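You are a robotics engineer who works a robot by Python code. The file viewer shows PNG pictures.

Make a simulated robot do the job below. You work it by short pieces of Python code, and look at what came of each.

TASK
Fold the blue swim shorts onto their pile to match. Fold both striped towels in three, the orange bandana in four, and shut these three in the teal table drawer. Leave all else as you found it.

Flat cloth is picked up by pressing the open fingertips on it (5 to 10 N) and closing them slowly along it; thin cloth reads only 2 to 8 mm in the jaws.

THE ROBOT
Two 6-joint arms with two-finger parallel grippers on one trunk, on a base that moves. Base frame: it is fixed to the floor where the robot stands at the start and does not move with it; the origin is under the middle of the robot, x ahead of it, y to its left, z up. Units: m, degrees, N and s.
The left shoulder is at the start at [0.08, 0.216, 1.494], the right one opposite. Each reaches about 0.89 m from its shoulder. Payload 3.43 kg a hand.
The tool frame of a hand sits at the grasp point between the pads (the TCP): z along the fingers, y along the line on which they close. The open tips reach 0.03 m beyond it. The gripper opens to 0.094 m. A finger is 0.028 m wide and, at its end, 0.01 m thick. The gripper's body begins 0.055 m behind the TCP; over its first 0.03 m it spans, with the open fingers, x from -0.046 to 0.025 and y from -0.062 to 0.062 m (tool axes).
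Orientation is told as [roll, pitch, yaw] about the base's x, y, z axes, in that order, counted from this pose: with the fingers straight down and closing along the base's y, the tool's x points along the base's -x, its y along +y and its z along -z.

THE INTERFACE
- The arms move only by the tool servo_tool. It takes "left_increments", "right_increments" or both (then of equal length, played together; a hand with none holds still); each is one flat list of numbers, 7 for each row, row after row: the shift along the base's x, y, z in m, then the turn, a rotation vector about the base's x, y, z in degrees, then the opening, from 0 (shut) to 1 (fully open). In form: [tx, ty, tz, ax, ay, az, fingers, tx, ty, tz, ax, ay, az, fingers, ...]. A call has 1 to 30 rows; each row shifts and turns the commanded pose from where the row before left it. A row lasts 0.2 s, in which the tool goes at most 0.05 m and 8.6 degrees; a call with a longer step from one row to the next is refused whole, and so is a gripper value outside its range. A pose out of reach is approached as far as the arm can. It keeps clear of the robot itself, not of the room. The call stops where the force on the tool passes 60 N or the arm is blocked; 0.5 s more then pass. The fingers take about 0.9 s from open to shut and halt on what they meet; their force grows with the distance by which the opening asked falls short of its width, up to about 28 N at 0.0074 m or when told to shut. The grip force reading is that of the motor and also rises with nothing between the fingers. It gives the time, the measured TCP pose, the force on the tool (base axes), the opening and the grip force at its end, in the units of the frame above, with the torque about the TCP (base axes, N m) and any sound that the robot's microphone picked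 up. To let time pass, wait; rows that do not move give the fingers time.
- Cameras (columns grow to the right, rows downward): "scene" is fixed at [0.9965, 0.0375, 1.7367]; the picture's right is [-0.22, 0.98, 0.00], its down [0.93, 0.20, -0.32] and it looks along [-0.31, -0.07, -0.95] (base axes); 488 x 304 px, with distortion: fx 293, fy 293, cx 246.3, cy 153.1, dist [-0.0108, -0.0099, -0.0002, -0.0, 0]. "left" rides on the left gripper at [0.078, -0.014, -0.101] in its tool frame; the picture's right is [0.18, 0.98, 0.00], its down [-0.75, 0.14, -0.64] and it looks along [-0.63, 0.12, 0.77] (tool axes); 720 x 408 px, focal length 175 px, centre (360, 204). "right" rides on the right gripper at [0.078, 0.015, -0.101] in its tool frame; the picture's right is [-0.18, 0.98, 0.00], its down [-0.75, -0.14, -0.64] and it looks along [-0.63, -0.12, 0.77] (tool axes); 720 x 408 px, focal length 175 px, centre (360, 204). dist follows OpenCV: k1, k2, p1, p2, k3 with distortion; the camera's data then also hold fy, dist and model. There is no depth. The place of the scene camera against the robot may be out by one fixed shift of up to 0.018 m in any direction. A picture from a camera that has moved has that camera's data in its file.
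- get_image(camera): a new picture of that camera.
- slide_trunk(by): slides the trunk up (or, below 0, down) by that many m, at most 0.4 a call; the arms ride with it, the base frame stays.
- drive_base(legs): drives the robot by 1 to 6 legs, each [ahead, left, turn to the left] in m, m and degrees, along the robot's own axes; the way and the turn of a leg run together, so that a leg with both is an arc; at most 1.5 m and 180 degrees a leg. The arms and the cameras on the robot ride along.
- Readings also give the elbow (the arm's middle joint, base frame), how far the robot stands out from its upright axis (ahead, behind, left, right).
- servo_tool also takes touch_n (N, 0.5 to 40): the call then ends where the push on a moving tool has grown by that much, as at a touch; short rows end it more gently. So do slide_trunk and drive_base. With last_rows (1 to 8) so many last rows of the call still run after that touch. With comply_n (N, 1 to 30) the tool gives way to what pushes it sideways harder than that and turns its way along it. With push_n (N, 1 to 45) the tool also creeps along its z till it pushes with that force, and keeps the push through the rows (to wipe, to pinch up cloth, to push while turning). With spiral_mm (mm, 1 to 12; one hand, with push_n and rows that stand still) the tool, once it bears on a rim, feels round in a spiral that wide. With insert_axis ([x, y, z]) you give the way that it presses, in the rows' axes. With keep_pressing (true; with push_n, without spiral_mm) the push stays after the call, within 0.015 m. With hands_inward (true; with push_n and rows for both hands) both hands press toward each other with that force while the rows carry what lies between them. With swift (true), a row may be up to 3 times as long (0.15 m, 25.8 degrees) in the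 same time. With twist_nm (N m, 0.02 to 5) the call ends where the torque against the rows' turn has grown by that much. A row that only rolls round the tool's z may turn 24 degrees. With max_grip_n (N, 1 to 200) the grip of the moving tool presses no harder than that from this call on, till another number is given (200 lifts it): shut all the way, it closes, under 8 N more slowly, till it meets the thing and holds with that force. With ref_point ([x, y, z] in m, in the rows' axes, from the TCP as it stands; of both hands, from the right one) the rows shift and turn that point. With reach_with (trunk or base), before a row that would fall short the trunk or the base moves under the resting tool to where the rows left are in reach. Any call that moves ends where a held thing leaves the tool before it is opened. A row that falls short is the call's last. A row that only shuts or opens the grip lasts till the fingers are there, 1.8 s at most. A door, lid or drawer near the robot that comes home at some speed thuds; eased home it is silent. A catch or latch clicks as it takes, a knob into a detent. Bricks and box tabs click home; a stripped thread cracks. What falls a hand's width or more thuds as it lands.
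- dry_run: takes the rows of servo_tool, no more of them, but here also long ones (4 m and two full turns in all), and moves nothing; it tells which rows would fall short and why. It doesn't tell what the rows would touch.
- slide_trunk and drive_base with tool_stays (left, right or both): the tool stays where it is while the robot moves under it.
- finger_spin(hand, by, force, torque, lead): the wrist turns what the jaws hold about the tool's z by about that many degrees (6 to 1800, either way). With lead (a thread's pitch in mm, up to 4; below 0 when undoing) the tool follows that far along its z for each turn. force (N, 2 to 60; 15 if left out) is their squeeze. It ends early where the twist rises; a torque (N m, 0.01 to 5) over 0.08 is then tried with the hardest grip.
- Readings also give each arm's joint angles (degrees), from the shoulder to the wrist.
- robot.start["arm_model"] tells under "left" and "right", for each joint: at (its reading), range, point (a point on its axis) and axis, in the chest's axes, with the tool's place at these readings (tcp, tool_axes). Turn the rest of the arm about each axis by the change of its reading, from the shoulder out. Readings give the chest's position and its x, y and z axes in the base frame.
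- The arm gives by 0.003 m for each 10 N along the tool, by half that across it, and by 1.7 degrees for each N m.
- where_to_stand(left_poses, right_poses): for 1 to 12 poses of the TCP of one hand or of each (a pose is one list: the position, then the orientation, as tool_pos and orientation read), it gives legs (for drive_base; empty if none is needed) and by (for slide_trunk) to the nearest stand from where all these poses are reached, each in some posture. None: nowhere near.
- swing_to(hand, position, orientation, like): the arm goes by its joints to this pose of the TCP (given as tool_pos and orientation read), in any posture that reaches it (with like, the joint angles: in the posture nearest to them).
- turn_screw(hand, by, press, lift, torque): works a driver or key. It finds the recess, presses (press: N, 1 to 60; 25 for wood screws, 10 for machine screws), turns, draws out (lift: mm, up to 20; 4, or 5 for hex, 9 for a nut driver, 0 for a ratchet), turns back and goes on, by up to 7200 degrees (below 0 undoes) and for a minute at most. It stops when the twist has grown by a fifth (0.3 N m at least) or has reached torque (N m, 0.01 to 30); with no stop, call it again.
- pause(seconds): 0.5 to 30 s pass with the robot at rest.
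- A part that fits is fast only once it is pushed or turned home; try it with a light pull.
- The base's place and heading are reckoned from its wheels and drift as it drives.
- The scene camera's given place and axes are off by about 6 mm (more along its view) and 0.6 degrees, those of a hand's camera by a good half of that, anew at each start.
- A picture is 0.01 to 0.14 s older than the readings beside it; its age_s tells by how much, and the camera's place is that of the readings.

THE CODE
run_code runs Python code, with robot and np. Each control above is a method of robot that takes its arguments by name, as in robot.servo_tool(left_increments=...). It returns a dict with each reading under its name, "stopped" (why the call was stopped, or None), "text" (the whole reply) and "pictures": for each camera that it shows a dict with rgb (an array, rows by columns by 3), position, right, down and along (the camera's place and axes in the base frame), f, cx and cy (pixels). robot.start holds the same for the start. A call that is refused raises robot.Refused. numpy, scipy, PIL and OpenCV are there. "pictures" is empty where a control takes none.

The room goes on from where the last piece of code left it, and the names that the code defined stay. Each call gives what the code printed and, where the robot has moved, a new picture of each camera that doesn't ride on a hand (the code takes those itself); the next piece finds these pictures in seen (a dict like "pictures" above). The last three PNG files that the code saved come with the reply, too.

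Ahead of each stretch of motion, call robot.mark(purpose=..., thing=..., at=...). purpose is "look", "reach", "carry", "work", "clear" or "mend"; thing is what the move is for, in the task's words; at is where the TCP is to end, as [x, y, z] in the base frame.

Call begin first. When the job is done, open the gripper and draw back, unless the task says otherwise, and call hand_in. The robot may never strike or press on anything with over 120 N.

Request:
begin()

```text
The code runs in /workdir/runs/start0.
time_s: 0.0
left_tool_pos: [0.4555, 0.2508, 0.9679]
left_orientation: [0.0, -0.1, 0.1]
left_contact_force: [0.0, 0.0, 0.0]
left_wrist_torque: [0.0, 0.0, 0.0]
left_grip_width: 0.094
left_finger_force: 0.1
left_joint angles: [5.4, 3.5, 0.0, 100.1, 0.1, -103.5, -5.3]
left_elbow: [0.139, 0.221, 1.135]
right_tool_pos: [0.4068, -0.2155, 1.0162]
right_orientation: [0.0, 0.1, 0.1]
right_contact_force: [0.0, 0.0, 0.0]
right_wrist_torque: [0.0, 0.0, 0.0]
right_grip_width: 0.094
right_finger_force: 0.1
right_joint angles: [0.0, -2.6, 0.0, 115.8, 0.0, -113.3, 0.0]
right_elbow: [0.1, -0.216, 1.13]
trunk travel left (down, up): [-0.825, 0.015]
robot x, y, heading: [0.0029, -0.0, -0.0]
stands out: [0.5, 0.33, 0.31, 0.3]
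chest position: [0.0003, 0.0, 1.4938]
chest axes: [[1.0, 0.0, -0.0002], [0.0, 1.0, 0.0], [0.0002, 0.0, 1.0]]
at 0 s; pictures: scene
```

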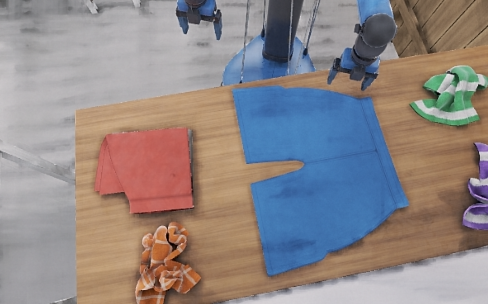

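```python
from PIL import Image
import cv2, json
print(robot.start.keys())
print(robot.start['text'])
print(robot.start['arm_model'])
def save(p,name,scale=1):
    im=Image.fromarray(p['rgb'])
    if scale!=1: im=im.resize((int(im.width*scale),int(im.height*scale)),Image.BICUBIC)
    im.save(name)
P={}
for c in ['scene','left','right']:
    r=robot.get_image(camera=c)
    p=r['pictures'][c]; P[c]=p
    print(c,{k:v for k,v in p.items() if k!='rgb'})
    save(p,c+'.png',3 if c=='scene' else 2)
```

```text
dict_keys(['stopped', 'text', 'time_s', 'left_tool_pos', 'left_orientation', 'left_contact_force', 'left_wrist_torque', 'left_grip_width', 'left_finger_force', 'left_joint angles', 'left_elbow', 'right_tool_pos', 'right_orientation', 'right_contact_force', 'right_wrist_torque', 'right_grip_width', 'right_finger_force', 'right_joint angles', 'right_elbow', 'trunk travel left (down, up)', 'robot x, y, heading', 'stands out', 'chest position', 'chest axes', 'pictures', 'arm_model'])
time_s: 0.0
left_tool_pos: [0.4555, 0.2508, 0.9679]
left_orientation: [0.0, -0.1, 0.1]
left_contact_force: [0.0, 0.0, 0.0]
left_wrist_torque: [0.0, 0.0, 0.0]
left_grip_width: 0.094
left_finger_force: 0.1
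left_joint angles: [5.4, 3.5, 0.0, 100.1, 0.1, -103.5, -5.3]
left_elbow: [0.139, 0.221, 1.135]
right_tool_pos: [0.4068, -0.2155, 1.0162]
right_orientation: [0.0, 0.1, 0.1]
right_contact_force: [0.0, 0.0, 0.0]
right_wrist_torque: [0.0, 0.0, 0.0]
right_grip_width: 0.094
right_finger_force: 0.1
right_joint angles: [0.0, -2.6, 0.0, 115.8, 0.0, -113.3, 0.0]
right_elbow: [0.1, -0.216, 1.13]
trunk travel left (down, up): [-0.825, 0.015]
robot x, y, heading: [0.0029, -0.0, -0.0]
stands out: [0.5, 0.33, 0.31, 0.3]
chest position: [0.0003, 0.0, 1.4938]
chest axes: [[1.0, 0.0, -0.0002], [0.0, 1.0, 0.0], [0.0002, 0.0, 1.0]]
{'left': {'at': [5.37, 3.54, 0.0, 100.05, 0.06, -103.51, -5.28], 'range': [[-107.0, 107.0], [-66.0, 124.0], [0.0, 0.0], [2.0, 147.0], [-164.0, 164.0], [-115.0, 115.0], [-172.0, 172.0]], 'point': [[0.0797, 0.2156, 0.1021], [0.0797, 0.2156, 0.0002], [0.0864, 0.2163, -0.1083], [0.1389, 0.2212, -0.3592], [0.2459, 0.2312, -0.3713], [0.4548, 0.2509, -0.3205], [0.4549, 0.2509, -0.3905]], 'axis': [[-0.0002, 0.0, 1.0], [0.0937, -0.9956, 0.0], [0.0, 0.0, 0.0], [0.0937, -0.9956, 0.0], [-0.9677, -0.091, -0.2352], [0.0934, -0.9956, 0.0009], [-0.0017, 0.0008, 1.0]], 'slides': [False, False, False, False, False, False, False], 'tcp': [0.4552, 0.2507, -0.5255], 'tool_axes': [[-1.0, -0.0015, -0.0017], [-0.0015, 1.0, -0.0008], [0.0017, -0.0008, -1.0]]}, 'right': {'at': [-0.03, -2.61, 0.0, 115.84, 0.0, -113.32, -0.03], 'range': [[-107.0, 107.0], [-66.0, 124.0], [0.0, 0.0], [2.0, 147.0], [-164.0, 164.0], [-115.0, 115.0], [-172.0, 172.0]], 'point': [[0.0797, -0.2156, 0.1021], [0.0797, -0.2156, 0.0002], [0.0748, -0.2156, -0.1084], [0.1003, -0.2156, -0.3635], [0.2083, -0.2156, -0.3574], [0.4067, -0.2155, -0.2722], [0.4066, -0.2155, -0.3422]], 'axis': [[0.0002, 0.0, -1.0], [0.0005, -1.0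, 0.0], [0.0, 0.0, 0.0], [0.0005, -1.0, 0.0], [0.9189, 0.0005, 0.3946], [0.0005, -1.0, 0.0], [-0.0014, 0.0, -1.0]], 'slides': [False, False, False, False, False, False, False], 'tcp': [0.4064, -0.2155, -0.4772], 'tool_axes': [[-1.0, -0.0009, 0.0014], [-0.0009, 1.0, 0.0], [-0.0014, 0.0, -1.0]]}}
scene {'position': array([0.9965, 0.0375, 1.7367]), 'right': array([-0.2155,  0.9765,  0.    ]), 'down': array([ 0.9268,  0.2045, -0.315 ]), 'along': array([-0.3076, -0.0679, -0.9491]), 'f': 293.0, 'cx': 246.3, 'cy': 153.1, 'fy': 293.0, 'dist': array([-0.0108, -0.0099, -0.0002, -0.    ,  0.    ]), 'model': 'radial', 'age_s': 0.044}
left {'position': array([0.3771, 0.2357, 1.0689]), 'right': array([-0.1849,  0.9827, -0.0015]), 'down': array([0.7527, 0.1427, 0.6426]), 'along': array([ 0.6318,  0.1177, -0.7661]), 'f': 174.8, 'cx': 360.0, 'cy': 204.0, 'age_s': 0.032}
right {'position': array([ 0.3301, -0.2009,  1.1165]), 'right': array([ 1.838e-01,  9.830e-01, -9.000e-04]), 'down': array([ 0.7549, -0.1406,  0.6405]), 'along': array([ 0.6295, -0.1184, -0.7679]), 'f': 174.8, 'cx': 360.0, 'cy': 204.0, 'age_s': 0.03}
at 0 s; pictures: scene.png, left.png, right.png
```

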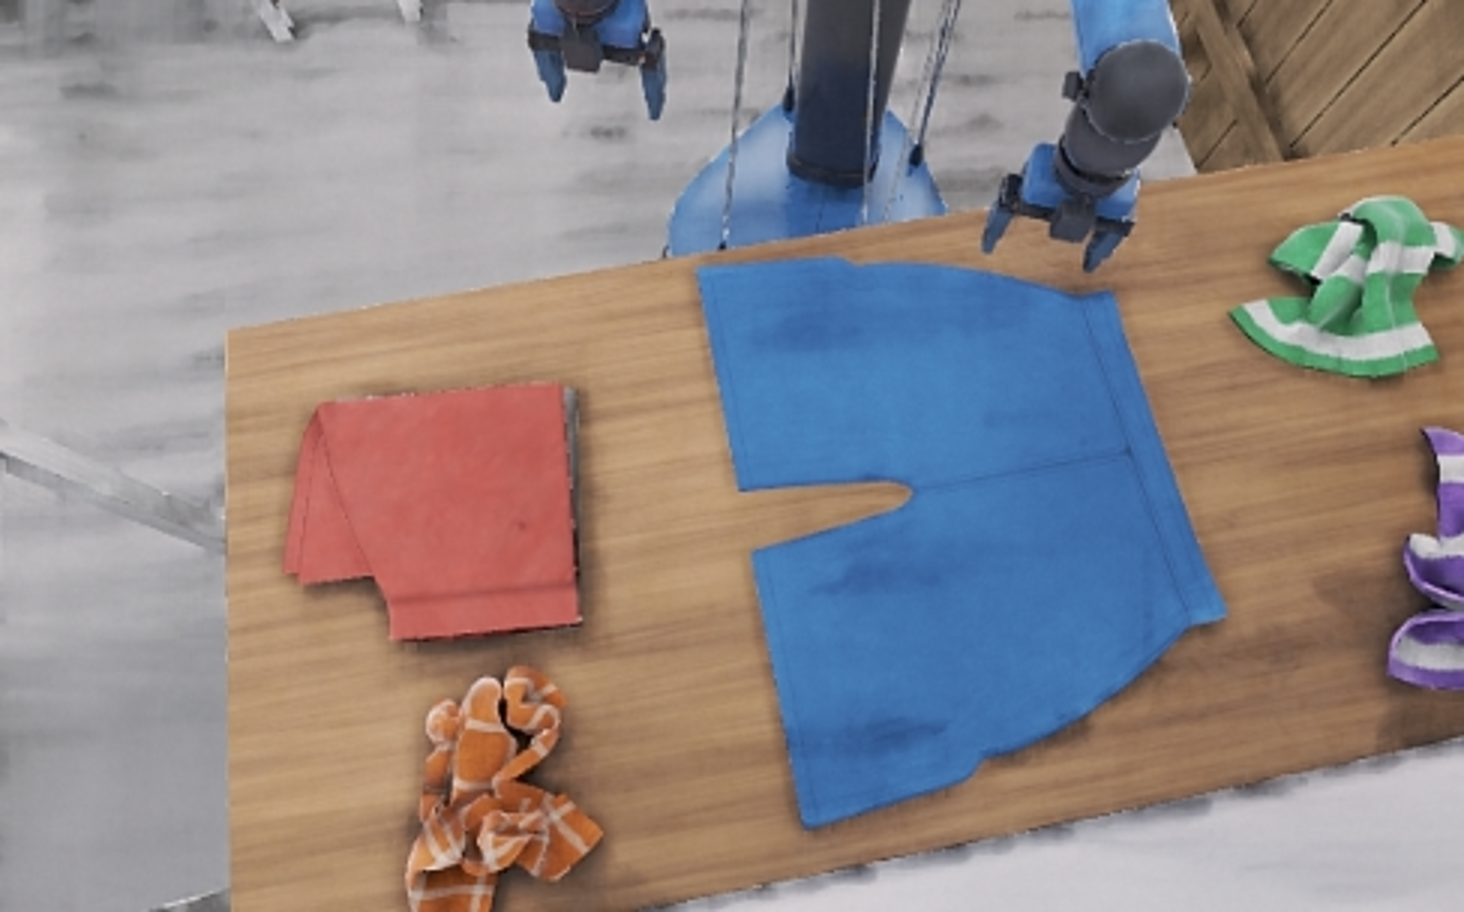

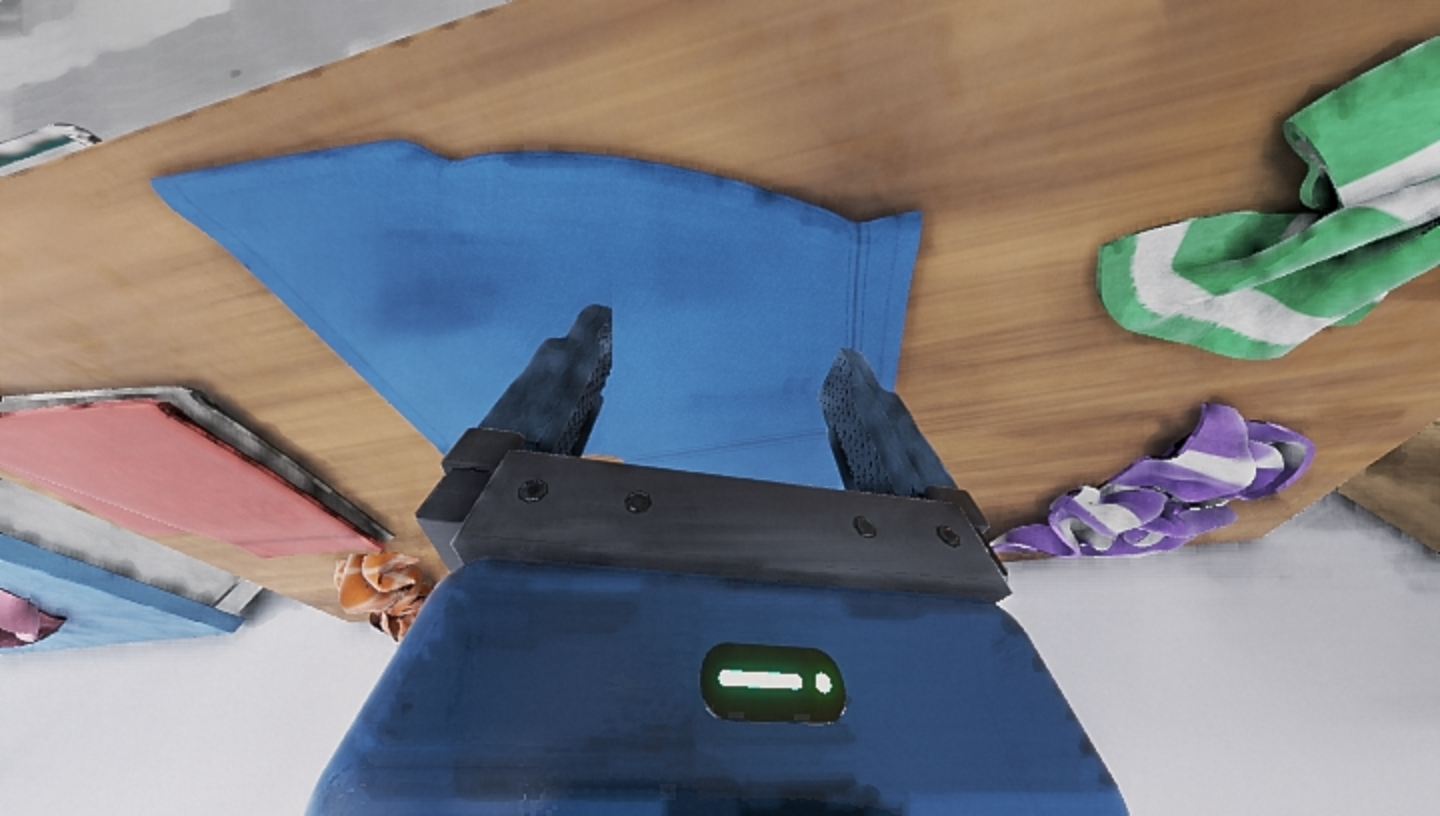

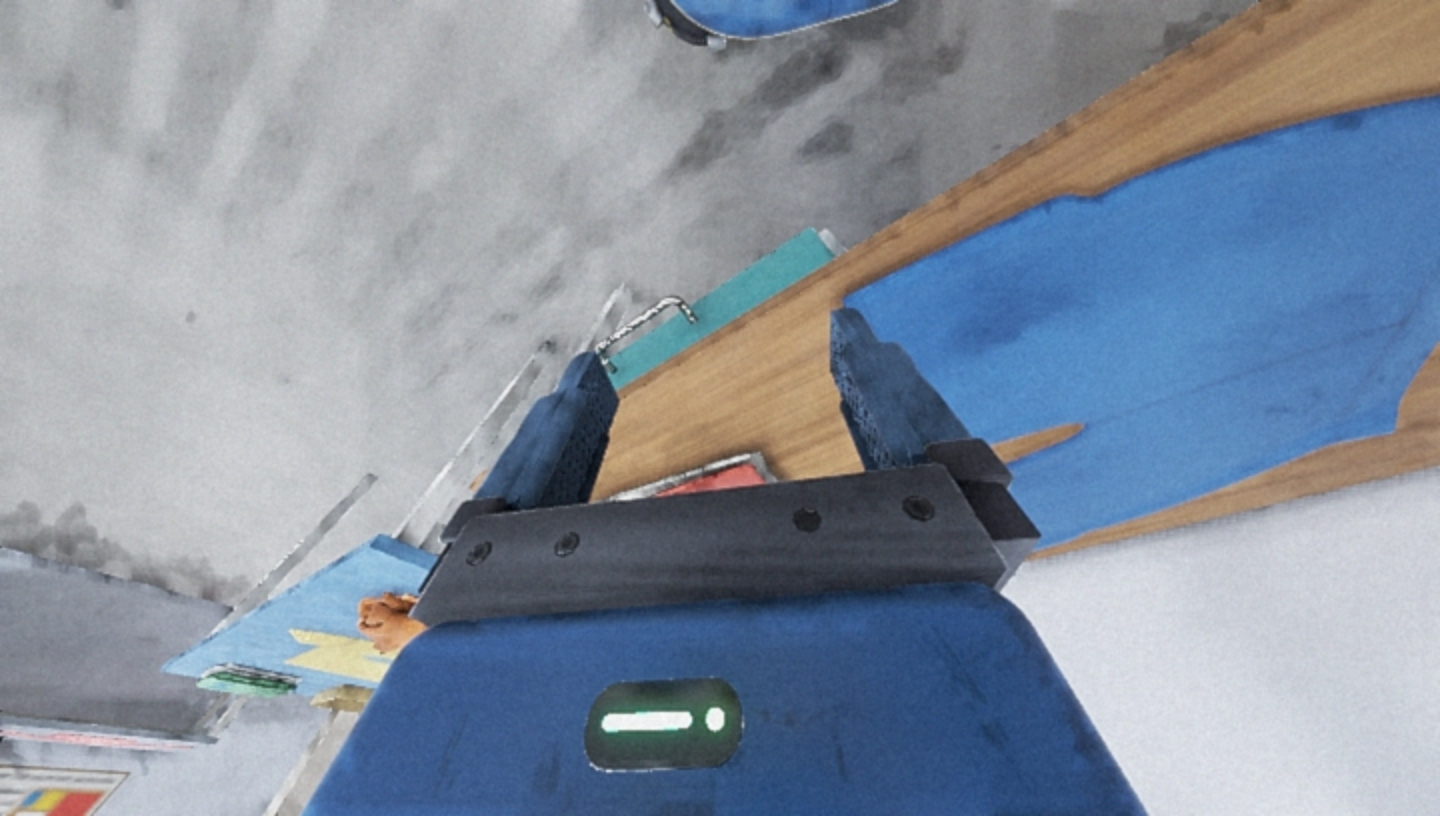

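```python
def ray(p,u,v):
    x=(u-p['cx'])/p['f']; y=(v-p['cy'])/p.get('fy',p['f'])
    if 'dist' in p and p['dist'] is not None:
        K=np.array([[p['f'],0,p['cx']],[0,p.get('fy',p['f']),p['cy']],[0,0,1.]])
        x,y=cv2.undistortPoints(np.array([[[u,v]]],float),K,np.array(p['dist'],float))[0,0]
    d=np.array(p['along'])+x*np.array(p['right'])+y*np.array(p['down'])
    return np.array(p['position'],float),d/np.linalg.norm(d)
def onz(p,u,v,z):
    o,d=ray(p,u,v); return o+d*(z-o[2])/d[2]
def tri(obs):
    A=np.zeros((3,3));b=np.zeros(3);R=[]
    for p,u,v in obs:
        o,d=ray(p,u,v);M=np.eye(3)-np.outer(d,d);A+=M;b+=M@o;R.append((o,M))
    X=np.linalg.solve(A,b)
    return X,[round(float(np.linalg.norm(M@(X-o))),4) for o,M in R]
def proj(p,X):
    X=np.asarray(X,float)
    D=X-np.array(p['position'])
    z=D@np.array(p['along']); x=D@np.array(p['right'])/z; y=D@np.array(p['down'])/z
    if 'dist' in p and p['dist'] is not None:
        k1,k2,p1,p2,k3=p['dist']; r2=x*x+y*y; r2=np.minimum(r2,3)
        s=1+k1*r2+k2*r2**2+k3*r2**3
        x,y=x*s+2*p1*x*y+p2*(r2+2*x*x), y*s+p1*(r2+2*y*y)+2*p2*x*y
    u=p['cx']+p['f']*x; v=p['cy']+p.get('fy',p['f'])*y
    u=np.where(z>0.01,u,-1e4)
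    return np.stack([u,v],-1)
np.set_printoptions(precision=4,suppress=True,linewidth=150)
s=lambda u,v,k:((u+.5)/k-.5,(v+.5)/k-.5)
S,L,R_=P['scene'],P['left'],P['right']
print(tri([(S,*s(697,269,3)),(L,*s(152,181,2)),(R_,*s(845,298,2))]))
print(tri([(L,*s(152,181,2)),(R_,*s(845,298,2))]))
print(tri([(S,*s(1114,293,3)),(L,*s(921,211,2))]))
print(tri([(S,*s(914,492,3)),(R_,*s(1085,427,2))]))
print(tri([(S,*s(1226,617,3)),(R_,*s(1396,432,2))]))
print(tri([(S,*s(860,265,3)),(L,*s(452,160,2)),(R_,*s(1095,197,2))]))
print(tri([(L,*s(452,160,2)),(R_,*s(1095,197,2))]))
print(tri([(S,*s(562,383,3)),(L,*s(162,403,2)),(R_,*s(748,463,2))]))
```

```text
(array([ 0.4742, -0.1203,  0.809 ]), [0.0109, 0.0063, 0.0066])
(array([ 0.4754, -0.1129,  0.8071]), [0.0002, 0.0002])
(array([0.4001, 0.3619, 0.8208]), [0.0051, 0.0051])
(array([0.6887, 0.1686, 0.8111]), [0.0036, 0.0036])
(array([0.7526, 0.5097, 0.82  ]), [0.0072, 0.0072])
(array([0.4269, 0.0679, 0.8074]), [0.01, 0.0086, 0.0031])
(array([0.4296, 0.0751, 0.8034]), [0.0006, 0.0006])
(array([ 0.6622, -0.2319,  0.8268]), [0.0115, 0.0088, 0.0038])
at 0 s; pictures: none, as the robot has not moved
```

```python
ZT=0.805
from PIL import ImageDraw
def topview(p,z=None,xr=(0.2,1.3),yr=(-0.75,0.95),res=0.00125,grid=0.1,name=None,pts=None):
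    # picture: up=+x, left=+y
    z=ZT if z is None else z
    xs=np.arange(xr[1],xr[0],-res); ys=np.arange(yr[1],yr[0],-res)
    Y,X=np.meshgrid(ys,xs)
    uv=proj(p,np.stack([X,Y,np.full_like(X,z)],-1)).astype(np.float32)
    im=cv2.remap(p['rgb'],uv[...,0],uv[...,1],cv2.INTER_CUBIC)
    I=Image.fromarray(im); d=ImageDraw.Draw(I,'RGBA')
    if grid:
        for x in np.arange(np.ceil(xr[0]/grid)*grid,xr[1],grid):
            r=(xr[1]-x)/res; d.line([(0,r),(I.width,r)],fill=(255,255,255,70)); d.text((2,r),'%.2f'%x,fill=(255,255,0,255))
        for y in np.arange(np.ceil(yr[0]/grid)*grid,yr[1],grid):
            c=(yr[1]-y)/res; d.line([(c,0),(c,I.height)],fill=(255,255,255,70)); d.text((c+2,2),'%.2f'%y,fill=(255,255,0,255))
    if pts is not None:
        for q in pts:
            c=(yr[1]-q[1])/res; r=(xr[1]-q[0])/res; d.ellipse([c-3,r-3,c+3,r+3],outline=(255,0,255,255))
    if name: I.save(name)
    return im
topview(S,name='a.png');topview(L,name='b.png');topview(R_,name='c.png');
```

```text
at 0 s; pictures: a.png, b.png, c.png
```

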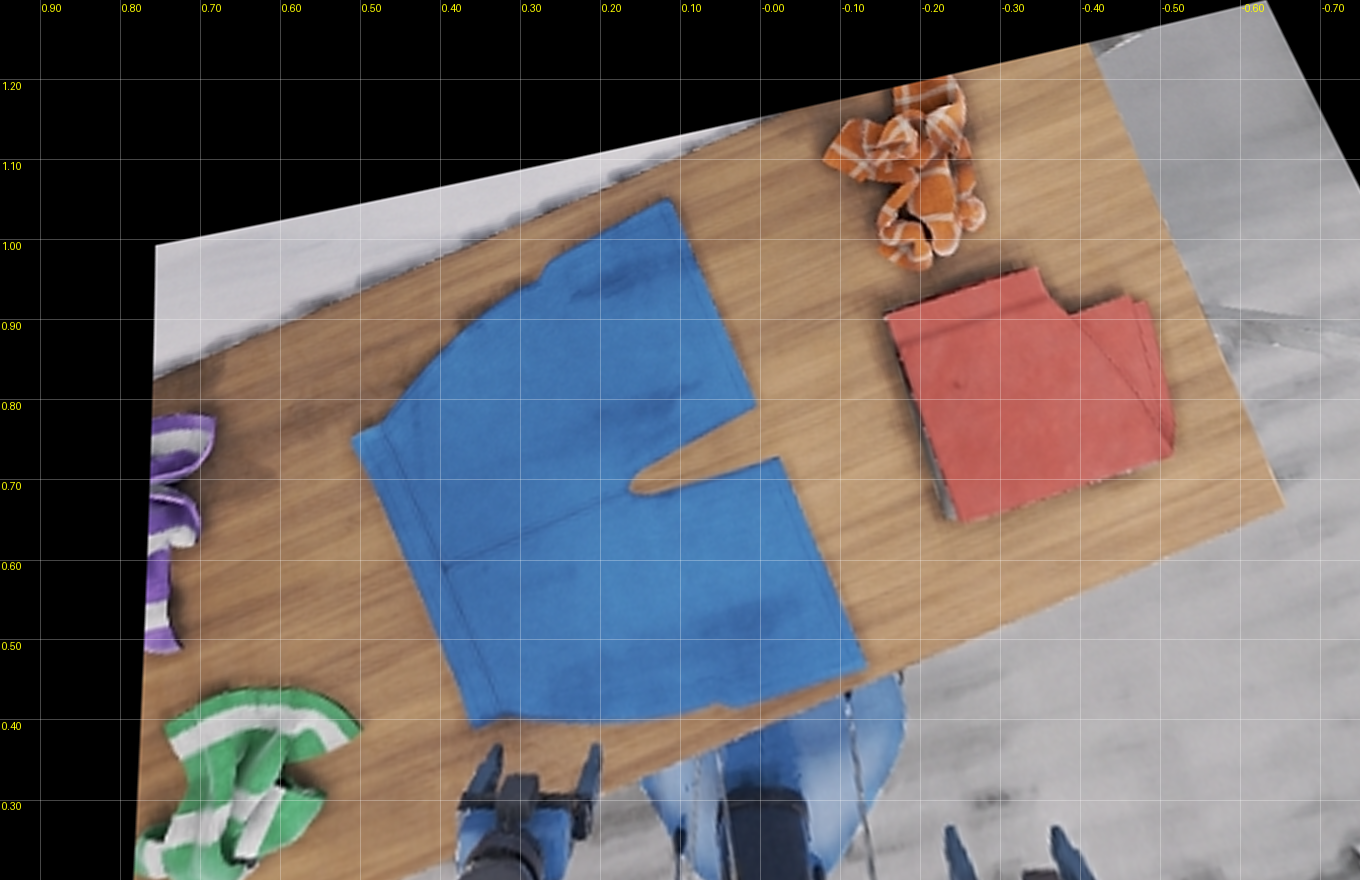

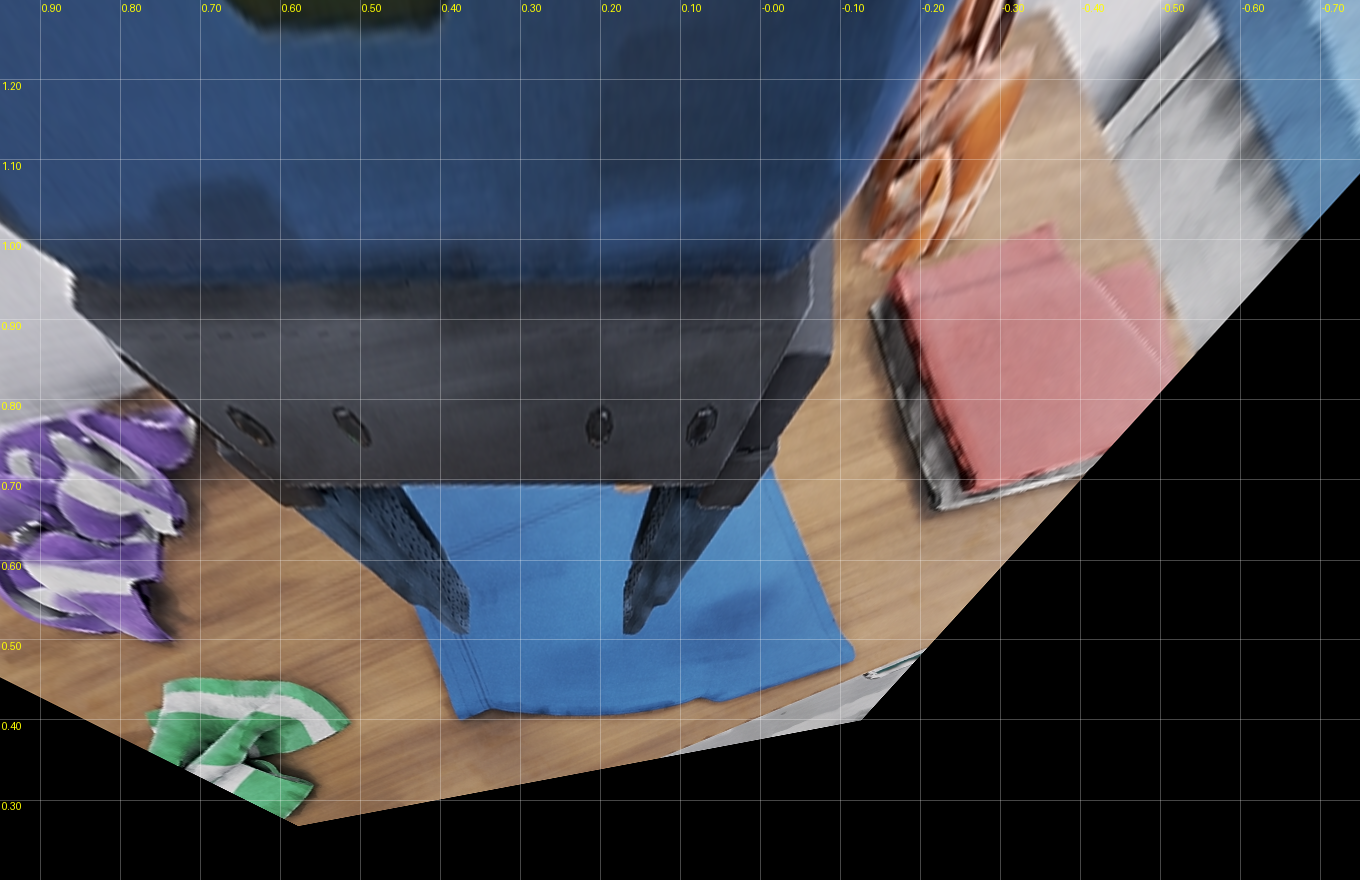

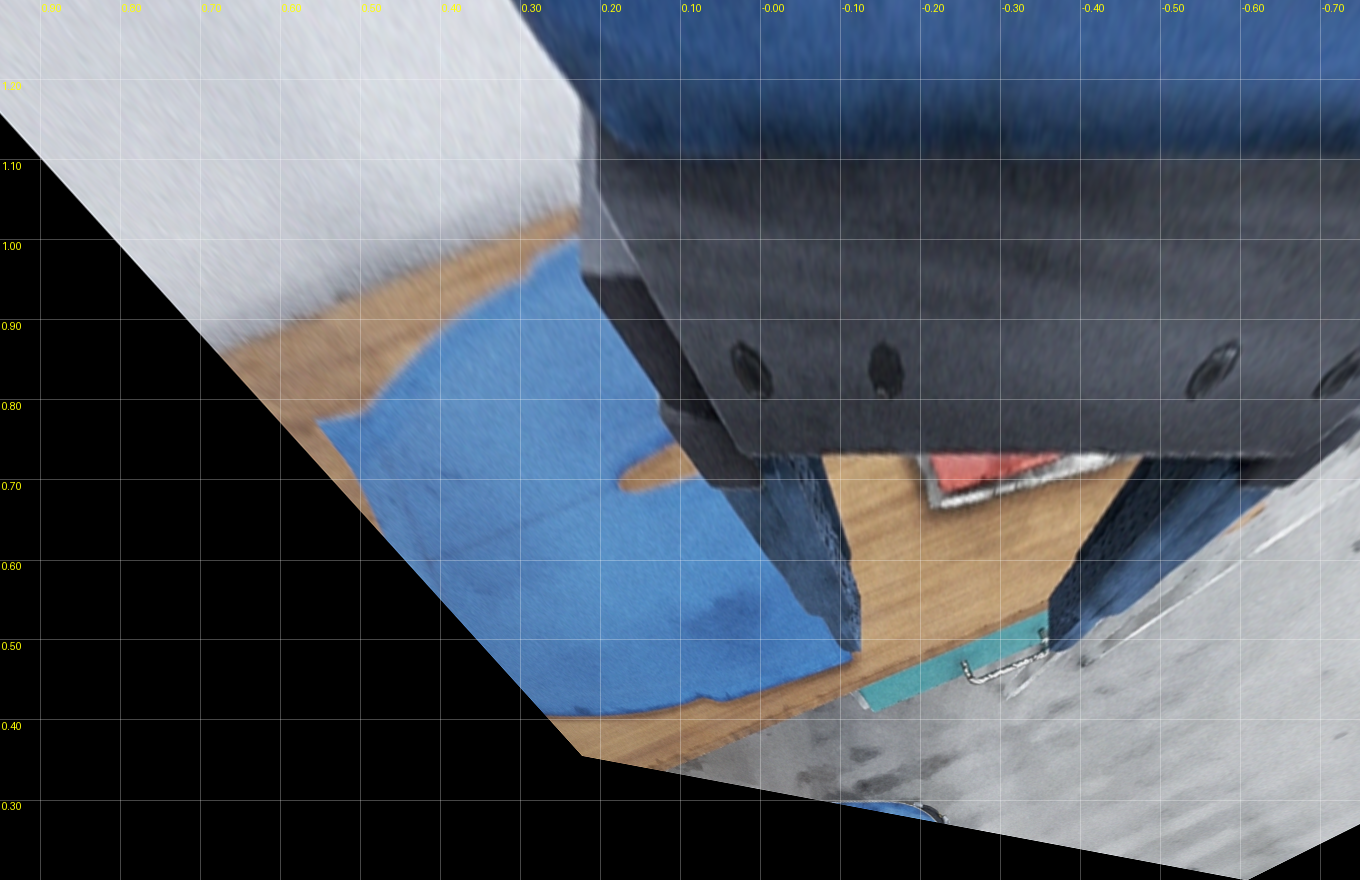

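```python
def crop(p,box,k,name):
    im=Image.fromarray(p['rgb']).crop(box); im=im.resize((im.width*k,im.height*k),Image.LANCZOS)
    d=ImageDraw.Draw(im)
    st=10 if k>=6 else 20
    for u in range(box[0]//st*st+st,box[2],st):
        x=(u-box[0]+.5)*k; d.line([(x,0),(x,6)],fill=(255,255,0)); d.text((x-8,8),str(u),fill=(255,255,0))
    for v in range(box[1]//st*st+st,box[3],st):
        y=(v-box[1]+.5)*k; d.line([(0,y),(6,y)],fill=(255,255,0)); d.text((8,y-5),str(v),fill=(255,255,0))
    im.save(name)
def shot(c,n=1):
    ps=[robot.get_image(camera=c)['pictures'][c] for i in range(n)]
    p=dict(ps[-1]); p['rgb']=np.mean([q['rgb'].astype(float) for q in ps],0).round().astype(np.uint8); return p
S=shot('scene',4)
crop(S,(200,0,340,100),8,'a.png');crop(S,(80,110,210,230),8,'b.png');crop(R_,(0,100,460,408),3,'c.png')
for uv in [(241,82),(305,54),(263,35),(289,73),(277,62)]:
    print(uv,[onz(S,*uv,z) for z in (0.15,0.25,0.35)])
```

```text
(241, 82) [array([ 0.0351, -0.2084,  0.15  ]), array([ 0.0957, -0.1929,  0.25  ]), array([ 0.1563, -0.1774,  0.35  ])]
(305, 54) [array([-0.2558,  0.1483,  0.15  ]), array([-0.1769,  0.1413,  0.25  ]), array([-0.098 ,  0.1343,  0.35  ])]
(263, 35) [array([-0.3436, -0.1454,  0.15  ]), array([-0.2591, -0.1338,  0.25  ]), array([-0.1747, -0.1223,  0.35  ])]
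(289, 73) [array([-0.0933,  0.0717,  0.15  ]), array([-0.0246,  0.0695,  0.25  ]), array([0.0441, 0.0674, 0.35  ])]
(277, 62) [array([-0.157 , -0.0168,  0.15  ]), array([-0.0843, -0.0134,  0.25  ]), array([-0.0116, -0.0099,  0.35  ])]
at 0 s; pictures: a.png, b.png, c.png
```

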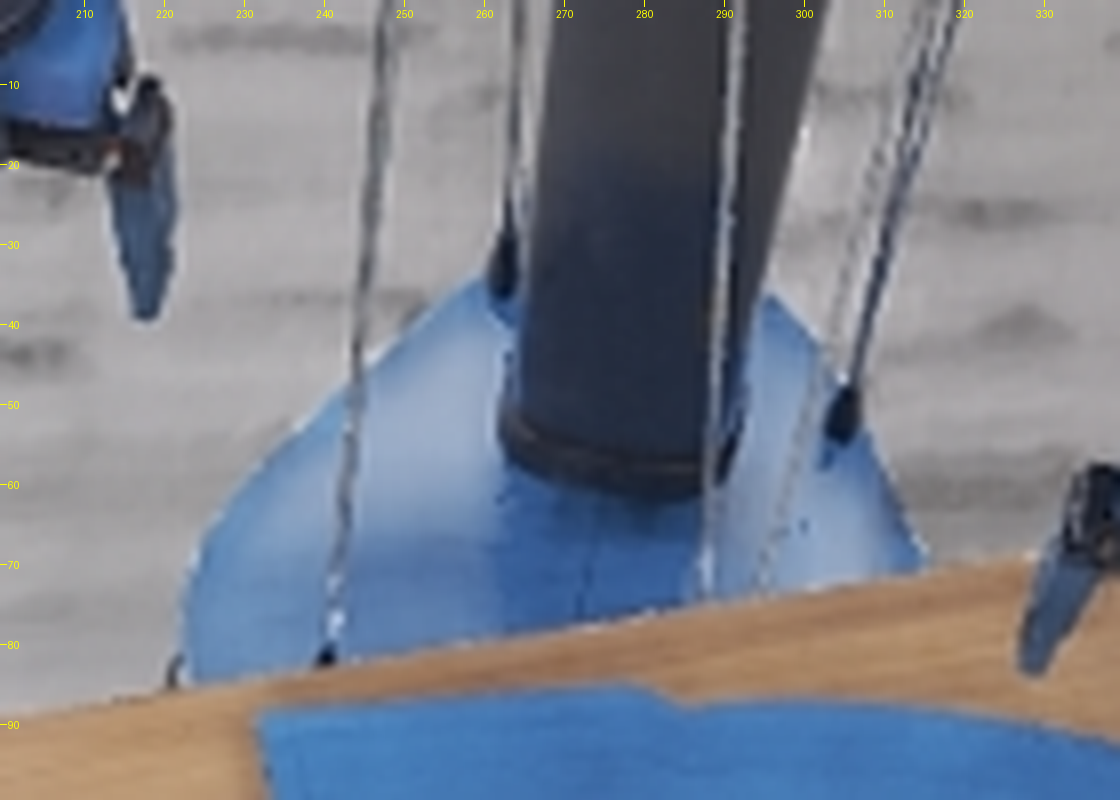

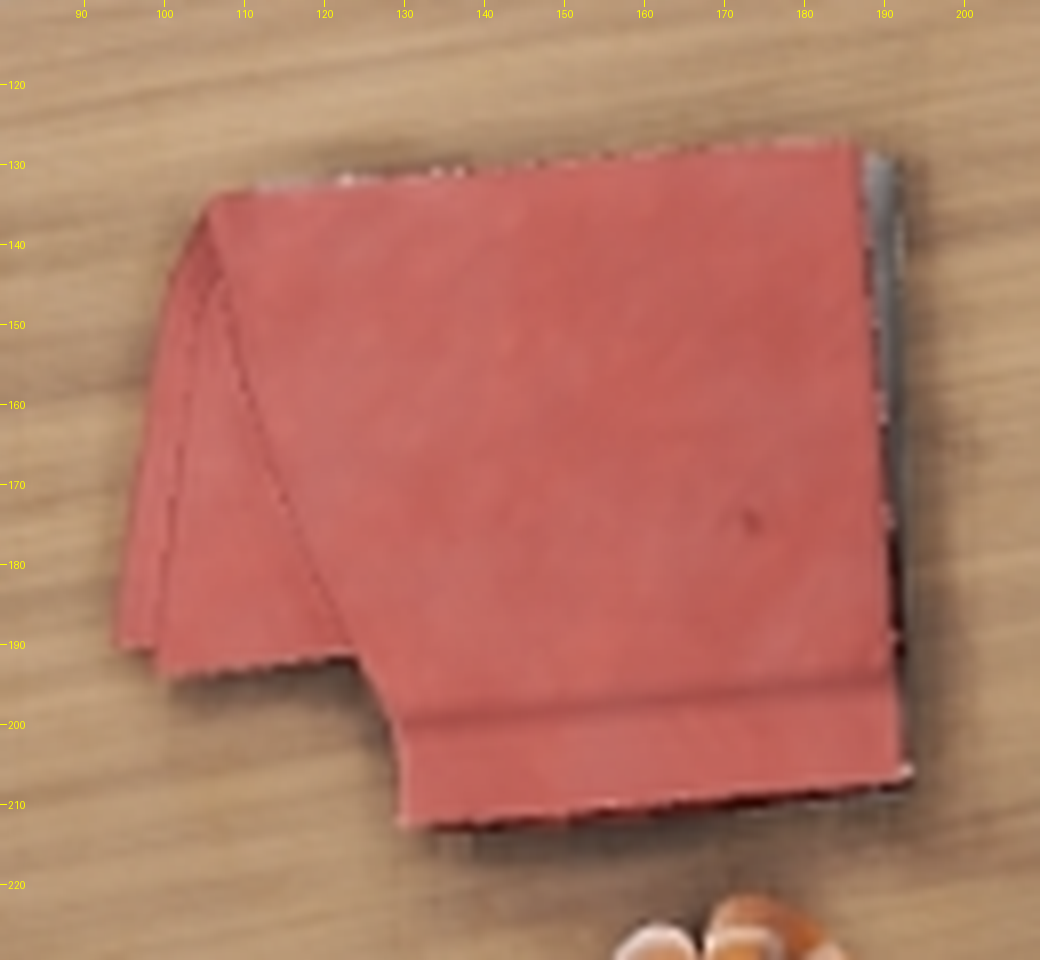

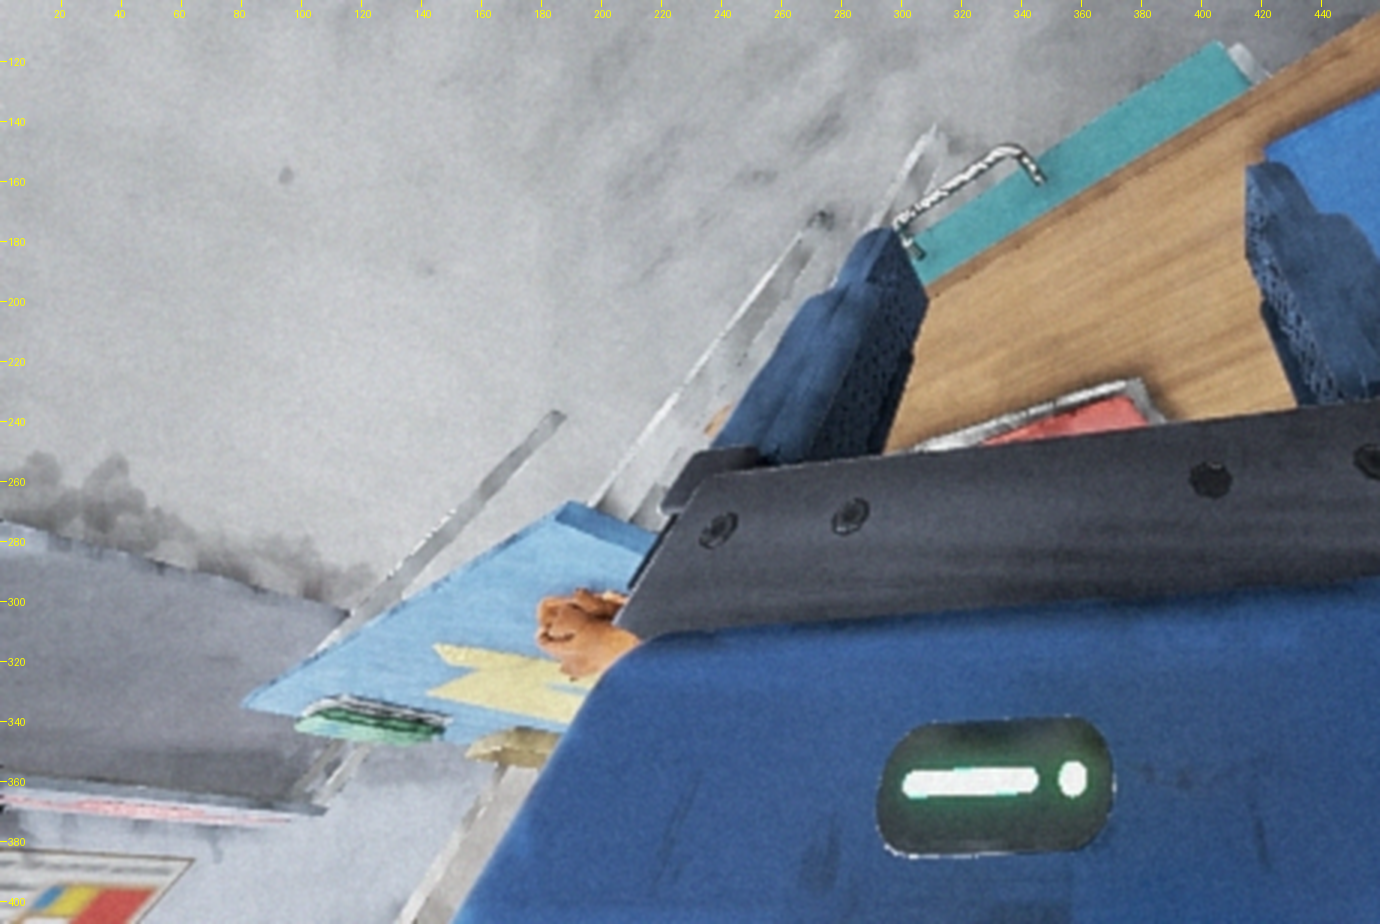

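```python
def plane(p,a,b):
    o,d1=ray(p,*a);_,d2=ray(p,*b);n=np.cross(d1,d2);n/=np.linalg.norm(n);return n,n@o
def symline(A,B):
    n1,c1=plane(S,*A);n2,c2=plane(S,*B);n2=n2*np.array([1,-1,1])
    for z in (0.25,0.5,0.8,1.2):
        xy=np.linalg.solve(np.array([n1[:2],n2[:2]]),[c1-n1[2]*z,c2-n2[2]*z]);print('  ',z,xy)
r1=((241,80),(247.5,0))
for B in [((294.5,72),(314.5,0)),((288,72),(291.7,0))]:
    print(B);symline(r1,B)
symline(((263,30),(264.3,0)),((305.5,48),(318,0)))
# table edges
for uv in [(76,110),(76.5,300),(200,89.5),(480,46),(230,300),(480,247.5)]:
    print(uv,onz(S,*uv,ZT))
from scipy.spatial.transform import Rotation as Rot
r=robot.where_to_stand(left_poses=[[0.74,0.49,0.835,0,0,23],[0.41,0.35,0.85,0,0,23]],right_poses=[[1.02,0.13,0.835,0,0,23],[0.48,-0.10,0.85,0,0,23]])
print(r)
```

```text
((294.5, 72), (314.5, 0))
   0.25 [ 1.2849 -0.011 ]
   0.5 [ 1.0905 -0.0252]
   0.8 [ 0.8573 -0.0424]
   1.2 [ 0.5463 -0.0652]
((288, 72), (291.7, 0))
   0.25 [ 0.5049 -0.1309]
   0.5 [ 0.5428 -0.1095]
   0.8 [ 0.5882 -0.0838]
   1.2 [ 0.6488 -0.0495]
   0.25 [-0.3034 -0.1425]
   0.5 [-0.2034 -0.1318]
   0.8 [-0.0835 -0.1189]
   1.2 [ 0.0764 -0.1018]
(76, 110) [ 0.6675 -0.6527  0.805 ]
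(76.5, 300) [ 1.2387 -0.413   0.805 ]
(200, 89.5) [ 0.4942 -0.2447  0.805 ]
(480, 46) [0.0722 0.7614 0.805 ]
(230, 300) [1.1402 0.0211 0.805 ]
(480, 247.5) [0.838  0.7362 0.805 ]
{'stopped': None, 'text': 'legs: None\nby: None', 'legs': None, 'by': None, 'pictures': {}}
at 0 s; pictures: scene
```

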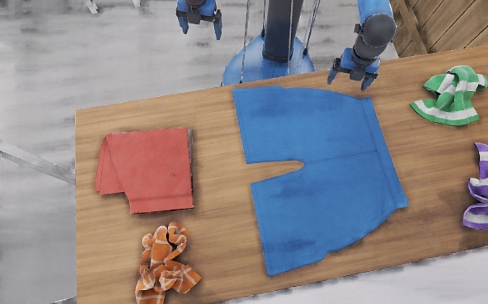

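```python
TH=np.radians(22.75); EA=np.array([np.cos(TH),np.sin(TH),0]); EB=np.array([-np.sin(TH),np.cos(TH),0]); EZ=np.array([0,0,1.])
RT=np.stack([EA,EB,EZ],1)
def W(a,b,z): return RT@np.array([a,b,z],float)
def T(X): return RT.T@np.asarray(X,float)
for uv in [(76,110),(76.5,300),(200,89.5),(480,46),(230,300),(480,247.5)]:
    print(uv,T(onz(S,*uv,ZT)))
for a in (0.8,0.85,0.9,0.95,1.0):
    r=robot.where_to_stand(left_poses=[list(W(a,0.15,0.835))+[0,0,22.75]],right_poses=[list(W(a,-0.27,0.835))+[0,0,22.75]])
    print(a,r['text'])
for a in (0.9,0.95,1.0):
    r=robot.where_to_stand(left_poses=[list(W(a-.1,0.15,0.835))+[0,-30,22.75]],right_poses=[list(W(a,-0.27,0.835))+[0,-30,22.75]])
    print(a,r['text'])
```

```text
(76, 110) [ 0.3632 -0.8601  0.805 ]
(76.5, 300) [ 0.9826 -0.8598  0.805 ]
(200, 89.5) [ 0.3611 -0.4168  0.805 ]
(480, 46) [0.361  0.6743 0.805 ]
(230, 300) [ 1.0596 -0.4215  0.805 ]
(480, 247.5) [1.0575 0.3548 0.805 ]
0.8 legs: [[0.225, 0.075, 0.0], [0.0, 0.0, 15.0]]
by: -0.2
0.85 legs: [[0.225, 0.075, 0.0], [0.0, 0.0, 15.0]]
by: -0.2
0.9 legs: None
by: None
0.95 legs: None
by: None
1.0 legs: None
by: None
0.9 legs: [[0.225, 0.075, 0.0], [0.0, 0.0, 15.0]]
by: -0.3
0.95 legs: [[0.225, 0.075, 0.0], [0.0, 0.0, 30.0]]
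by: -0.3
1.0 legs: [[0.225, 0.075, 0.0], [0.0, 0.0, 30.0]]
by: -0.4
at 0 s; pictures: scene
```

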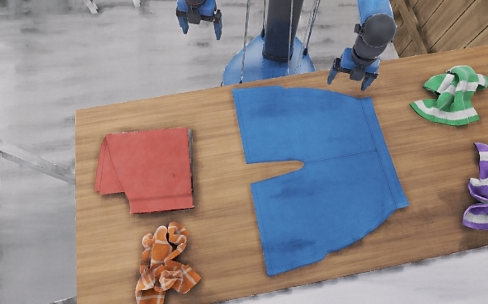

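```python
print(robot.where_to_stand(left_poses=[list(W(-0.3,-1.2,0.9))+[0,0,22.75]])['text'])
print(robot.where_to_stand(left_poses=[list(W(0.6,-0.8,0.9))+[0,0,22.75]])['text'])
for a in (0.9,0.94,0.98,1.02,1.05):
    t=robot.where_to_stand(right_poses=[list(W(a,-0.1,0.835))+[0,0,22.75]])
    print(a,t['legs'],t['by'], None if not t['legs'] else T([t['legs'][0][0],t['legs'][0][1],0]))
AM=robot.start['arm_model']
R0=np.diag([-1.,1,-1])
def rv(axis,deg): 
    axis=np.asarray(axis,float); return Rot.from_rotvec(axis/np.linalg.norm(axis)*np.radians(deg)).as_matrix()
def fk(h,q):
    m=AM[h]; Rm=np.eye(3); t=np.zeros(3); pts=[]
    for i in range(7):
        p=np.array(m['point'][i]); pts.append(Rm@p+t)
        if i==2: continue
        Ri=rv(m['axis'][i],q[i]-m['at'][i]); t=Rm@(p-Ri@p)+t; Rm=Rm@Ri
    return Rm@np.array(m['tcp'])+t, Rm@np.array(m['tool_axes']).T, np.array(pts)
from scipy.optimize import least_squares
IDX=[0,1,3,4,5,6]
def ik(h,p,Rm,q0=None):
    m=AM[h]; q0=np.array(m['at'] if q0 is None else q0,float); lo=np.array(m['range'])[IDX,0];hi=np.array(m['range'])[IDX,1]
    def f(x):
        q=np.zeros(7);q[IDX]=x;pp,RR,_=fk(h,q)
        return np.r_[pp-p,0.2*Rot.from_matrix(RR@Rm.T).as_rotvec()]
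    s=least_squares(f,np.clip(q0[IDX],lo+.1,hi-.1),bounds=(lo,hi),x_scale=50,max_nfev=60)
    q=np.zeros(7);q[IDX]=s.x;return q,np.linalg.norm(s.fun)
# orientation in the table frame: yaw, then lean = direction (a,b) in which the fingers point, by deg
def ori(yaw=0,lean=0,ldir=0):
    ax=np.array([np.sin(np.radians(ldir)),-np.cos(np.radians(ldir)),0])
    return rv(ax,lean)@rv(EZ,yaw)@R0
def check(stand,h,p,Rm,q0=None):
    a,b,hd,zc=stand; Rb=rv(EZ,hd); o=np.array([a,b,zc])
    q,e=ik(h,Rb.T@(np.array(p)-o),Rb.T@Rm,q0); pts=fk(h,q)[2]@Rb.T+o
    return q,e,pts
print(ori(0,30,0)[:,2])
for st in [(0.21,-0.05,0,1.25),(0.21,-0.05,10,1.25),(0.21,-0.05,10,1.3)]:
    print(st)
    for h,p,o in [('left',(0.895,0.175,0.833),ori(0)),('left',(0.52,0.175,0.84),ori(0,20)),('right',(1.01,-0.27,0.833),ori(45,30,45)),('right',(1.01,-0.27,0.833),ori(0,25,0)),('right',(0.41,-0.27,0.84),ori(0,20))]:
        q,e,pts=check(st,h,p,o);print(h,p,q.round(0),round(e,4),pts[3].round(3))
```

```text
legs: [[-0.075, -1.125, 0.0]]
by: 0.0
legs: [[0.375, -0.45, 0.0], [0.0, 0.0, -15.0]]
by: -0.1
0.9 [[0.225, 0.0, 0.0], [0.0, 0.0, 60.0]] -0.2 [ 0.2075 -0.087   0.    ]
0.94 [[0.225, 0.0, 0.0], [0.0, 0.0, 90.0]] -0.2 [ 0.2075 -0.087   0.    ]
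0.98 [[0.225, 0.0, 0.0], [0.0, 0.0, 60.0]] -0.3 [ 0.2075 -0.087   0.    ]
1.02 [[0.225, 0.0, 0.0], [0.0, 0.0, 90.0]] -0.3 [ 0.2075 -0.087   0.    ]
1.05 None None None
[ 0.5    0.    -0.866]
(0.21, -0.05, 0, 1.25)
left (0.895, 0.175, 0.833) [  1.  46.   0.  53.   0. -99.  -1.] 0.0 [0.576 0.17  1.025]
left (0.52, 0.175, 0.84) [  3. -28.   0. 147.   1. -99.  -3.] 0.0 [0.154 0.158 0.912]
right (1.01, -0.27, 0.833) [  7.  64.   0.  12.  27. -58. -62.] 0.0085 [ 0.629 -0.305  1.123]
right (1.01, -0.27, 0.833) [  0.  55.   0.  32.   0. -62.  -0.] 0.0 [ 0.608 -0.268  1.074]
right (0.41, -0.27, 0.84) [  8. -54.   0. 147.   4. -71.  -9.] 0.0437 [ 0.023 -0.228  1.005]
(0.21, -0.05, 10, 1.25)
left (0.895, 0.175, 0.833) [-10.  59.   0.  28.   0. -87.   0.] 0.0 [0.58  0.176 1.094]
left (0.52, 0.175, 0.84) [ -10.  -20.    0.  142.   -0. -102.    0.] 0.0 [0.16  0.177 0.897]
right (1.01, -0.27, 0.833) [ 19.  50.   0.  41.  25. -73. -57.] 0.0 [ 0.623 -0.294  1.045]
right (1.01, -0.27, 0.833) [ 12.  44.   0.  53.   1. -72.  -2.] 0.0 [ 0.604 -0.258  1.015]
right (0.41, -0.27, 0.84) [107. -57.   0. 147.  25. -95. -96.] 0.0453 [0.359 0.034 1.022]
(0.21, -0.05, 10, 1.3)
left (0.895, 0.175, 0.833) [-10.  62.   0.  12.   0. -73.   0.] 0.0082 [0.588 0.176 1.162]
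left (0.52, 0.175, 0.84) [-10. -24.   0. 135.  -0. -91.   0.] 0.0 [0.14  0.177 0.953]
right (1.01, -0.27, 0.833) [ 19.  57.   0.  18.  28. -59. -65.] 0.0 [ 0.645 -0.297  1.131]
right (1.01, -0.27, 0.833) [ 12.  45.   0.  43.   1. -62.  -2.] 0.0 [ 0.608 -0.259  1.07 ]
right (0.41, -0.27, 0.84) [ 67. -59.   0. 147.  17. -77. -59.] 0.0 [ 0.168 -0.005  1.08 ]
at 0 s; pictures: scene
```

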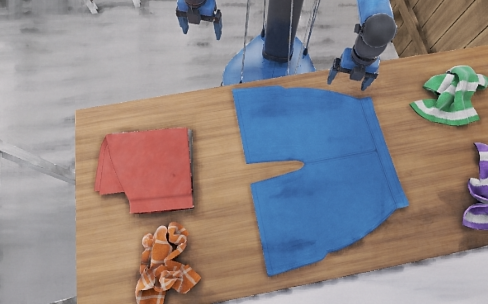

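```python
SOFF=np.array([0.008,0.017,0.0])
def fixS(p):
    q=dict(p); q['position']=np.array(p['position'])+SOFF; return q
def tv(p,z=None,ar=(0.25,1.15),br=(-0.9,0.75),res=0.00125,grid=0.1,name=None,pts=None):
    # top view in the table frame: up=+a, left=+b
    z=ZT if z is None else z
    xs=np.arange(ar[1],ar[0],-res); ys=np.arange(br[1],br[0],-res)
    B,A=np.meshgrid(ys,xs)
    uv=proj(p,np.stack([A,B,np.full_like(A,z)],-1)@RT.T).astype(np.float32)
    im=cv2.remap(p['rgb'],uv[...,0],uv[...,1],cv2.INTER_CUBIC)
    if name:
        I=Image.fromarray(im); d=ImageDraw.Draw(I,'RGBA')
        if grid:
            for x in np.arange(np.ceil(ar[0]/grid-1e-6)*grid,ar[1],grid):
                r=(ar[1]-x)/res; d.line([(0,r),(I.width,r)],fill=(255,255,255,70)); d.text((2,r),'%.2f'%x,fill=(255,255,0,255))
            for y in np.arange(np.ceil(br[0]/grid-1e-6)*grid,br[1],grid):
                c=(br[1]-y)/res; d.line([(c,0),(c,I.height)],fill=(255,255,255,70)); d.text((c+2,2),'%.2f'%y,fill=(255,255,0,255))
        if pts is not None:
            for q in pts:
                c=(br[1]-q[1])/res; r=(ar[1]-q[0])/res; d.ellipse([c-3,r-3,c+3,r+3],outline=(255,0,255,255))
        I.save(name)
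    return im
S0=S
tv(fixS(S0),name='a.png');
tv(fixS(S0),z=0.835,ar=(0.4,0.9),br=(-0.88,-0.38),res=0.0006,grid=0.05,name='b.png');
def outline(p,col,z=None,ar=(0.25,1.15),br=(-0.9,0.75),eps=0.006):
    res=0.001; im=tv(p,z,ar,br,res); hsv=cv2.cvtColor(im,cv2.COLOR_RGB2HSV).astype(int); f=im.astype(int)
    if col=='blue': m=(f[...,2]-f[...,0]>25)
    if col=='red': m=(f[...,0]-f[...,1]>62)&(f[...,1]-f[...,2]<22)
    m=m.astype(np.uint8); c=max(cv2.findContours(m,cv2.RETR_EXTERNAL,cv2.CHAIN_APPROX_NONE)[0],key=cv2.contourArea)
    c=cv2.approxPolyDP(c,eps/res,True)[:,0]
    return np.stack([ar[1]-c[:,1]*res,br[1]-c[:,0]*res],1)
print(outline(fixS(S0),'blue',0.807,ar=(0.385,1.06),br=(-0.4,0.3),eps=0.004))
print(outline(fixS(S0),'red',0.835,br=(-0.9,-0.4),eps=0.004))
```

```text
[[ 1.029 -0.286]
 [ 1.014 -0.123]
 [ 0.998 -0.097]
 [ 0.989 -0.027]
 [ 0.953  0.071]
 [ 0.911  0.147]
 [ 0.905  0.191]
 [ 0.513  0.188]
 [ 0.512  0.149]
 [ 0.455  0.036]
 [ 0.43  -0.05 ]
 [ 0.425 -0.101]
 [ 0.408 -0.128]
 [ 0.396 -0.29 ]
 [ 0.677 -0.289]
 [ 0.695 -0.129]
 [ 0.703 -0.11 ]
 [ 0.713 -0.103]
 [ 0.724 -0.112]
 [ 0.731 -0.132]
 [ 0.75  -0.289]]
[[ 0.793 -0.481]
 [ 0.53  -0.466]
 [ 0.519 -0.53 ]
 [ 0.505 -0.731]
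 [ 0.551 -0.753]
 [ 0.687 -0.774]
 [ 0.704 -0.751]
 [ 0.707 -0.685]
 [ 0.739 -0.668]
 [ 0.778 -0.664]]
at 0 s; pictures: a.png, b.png
```

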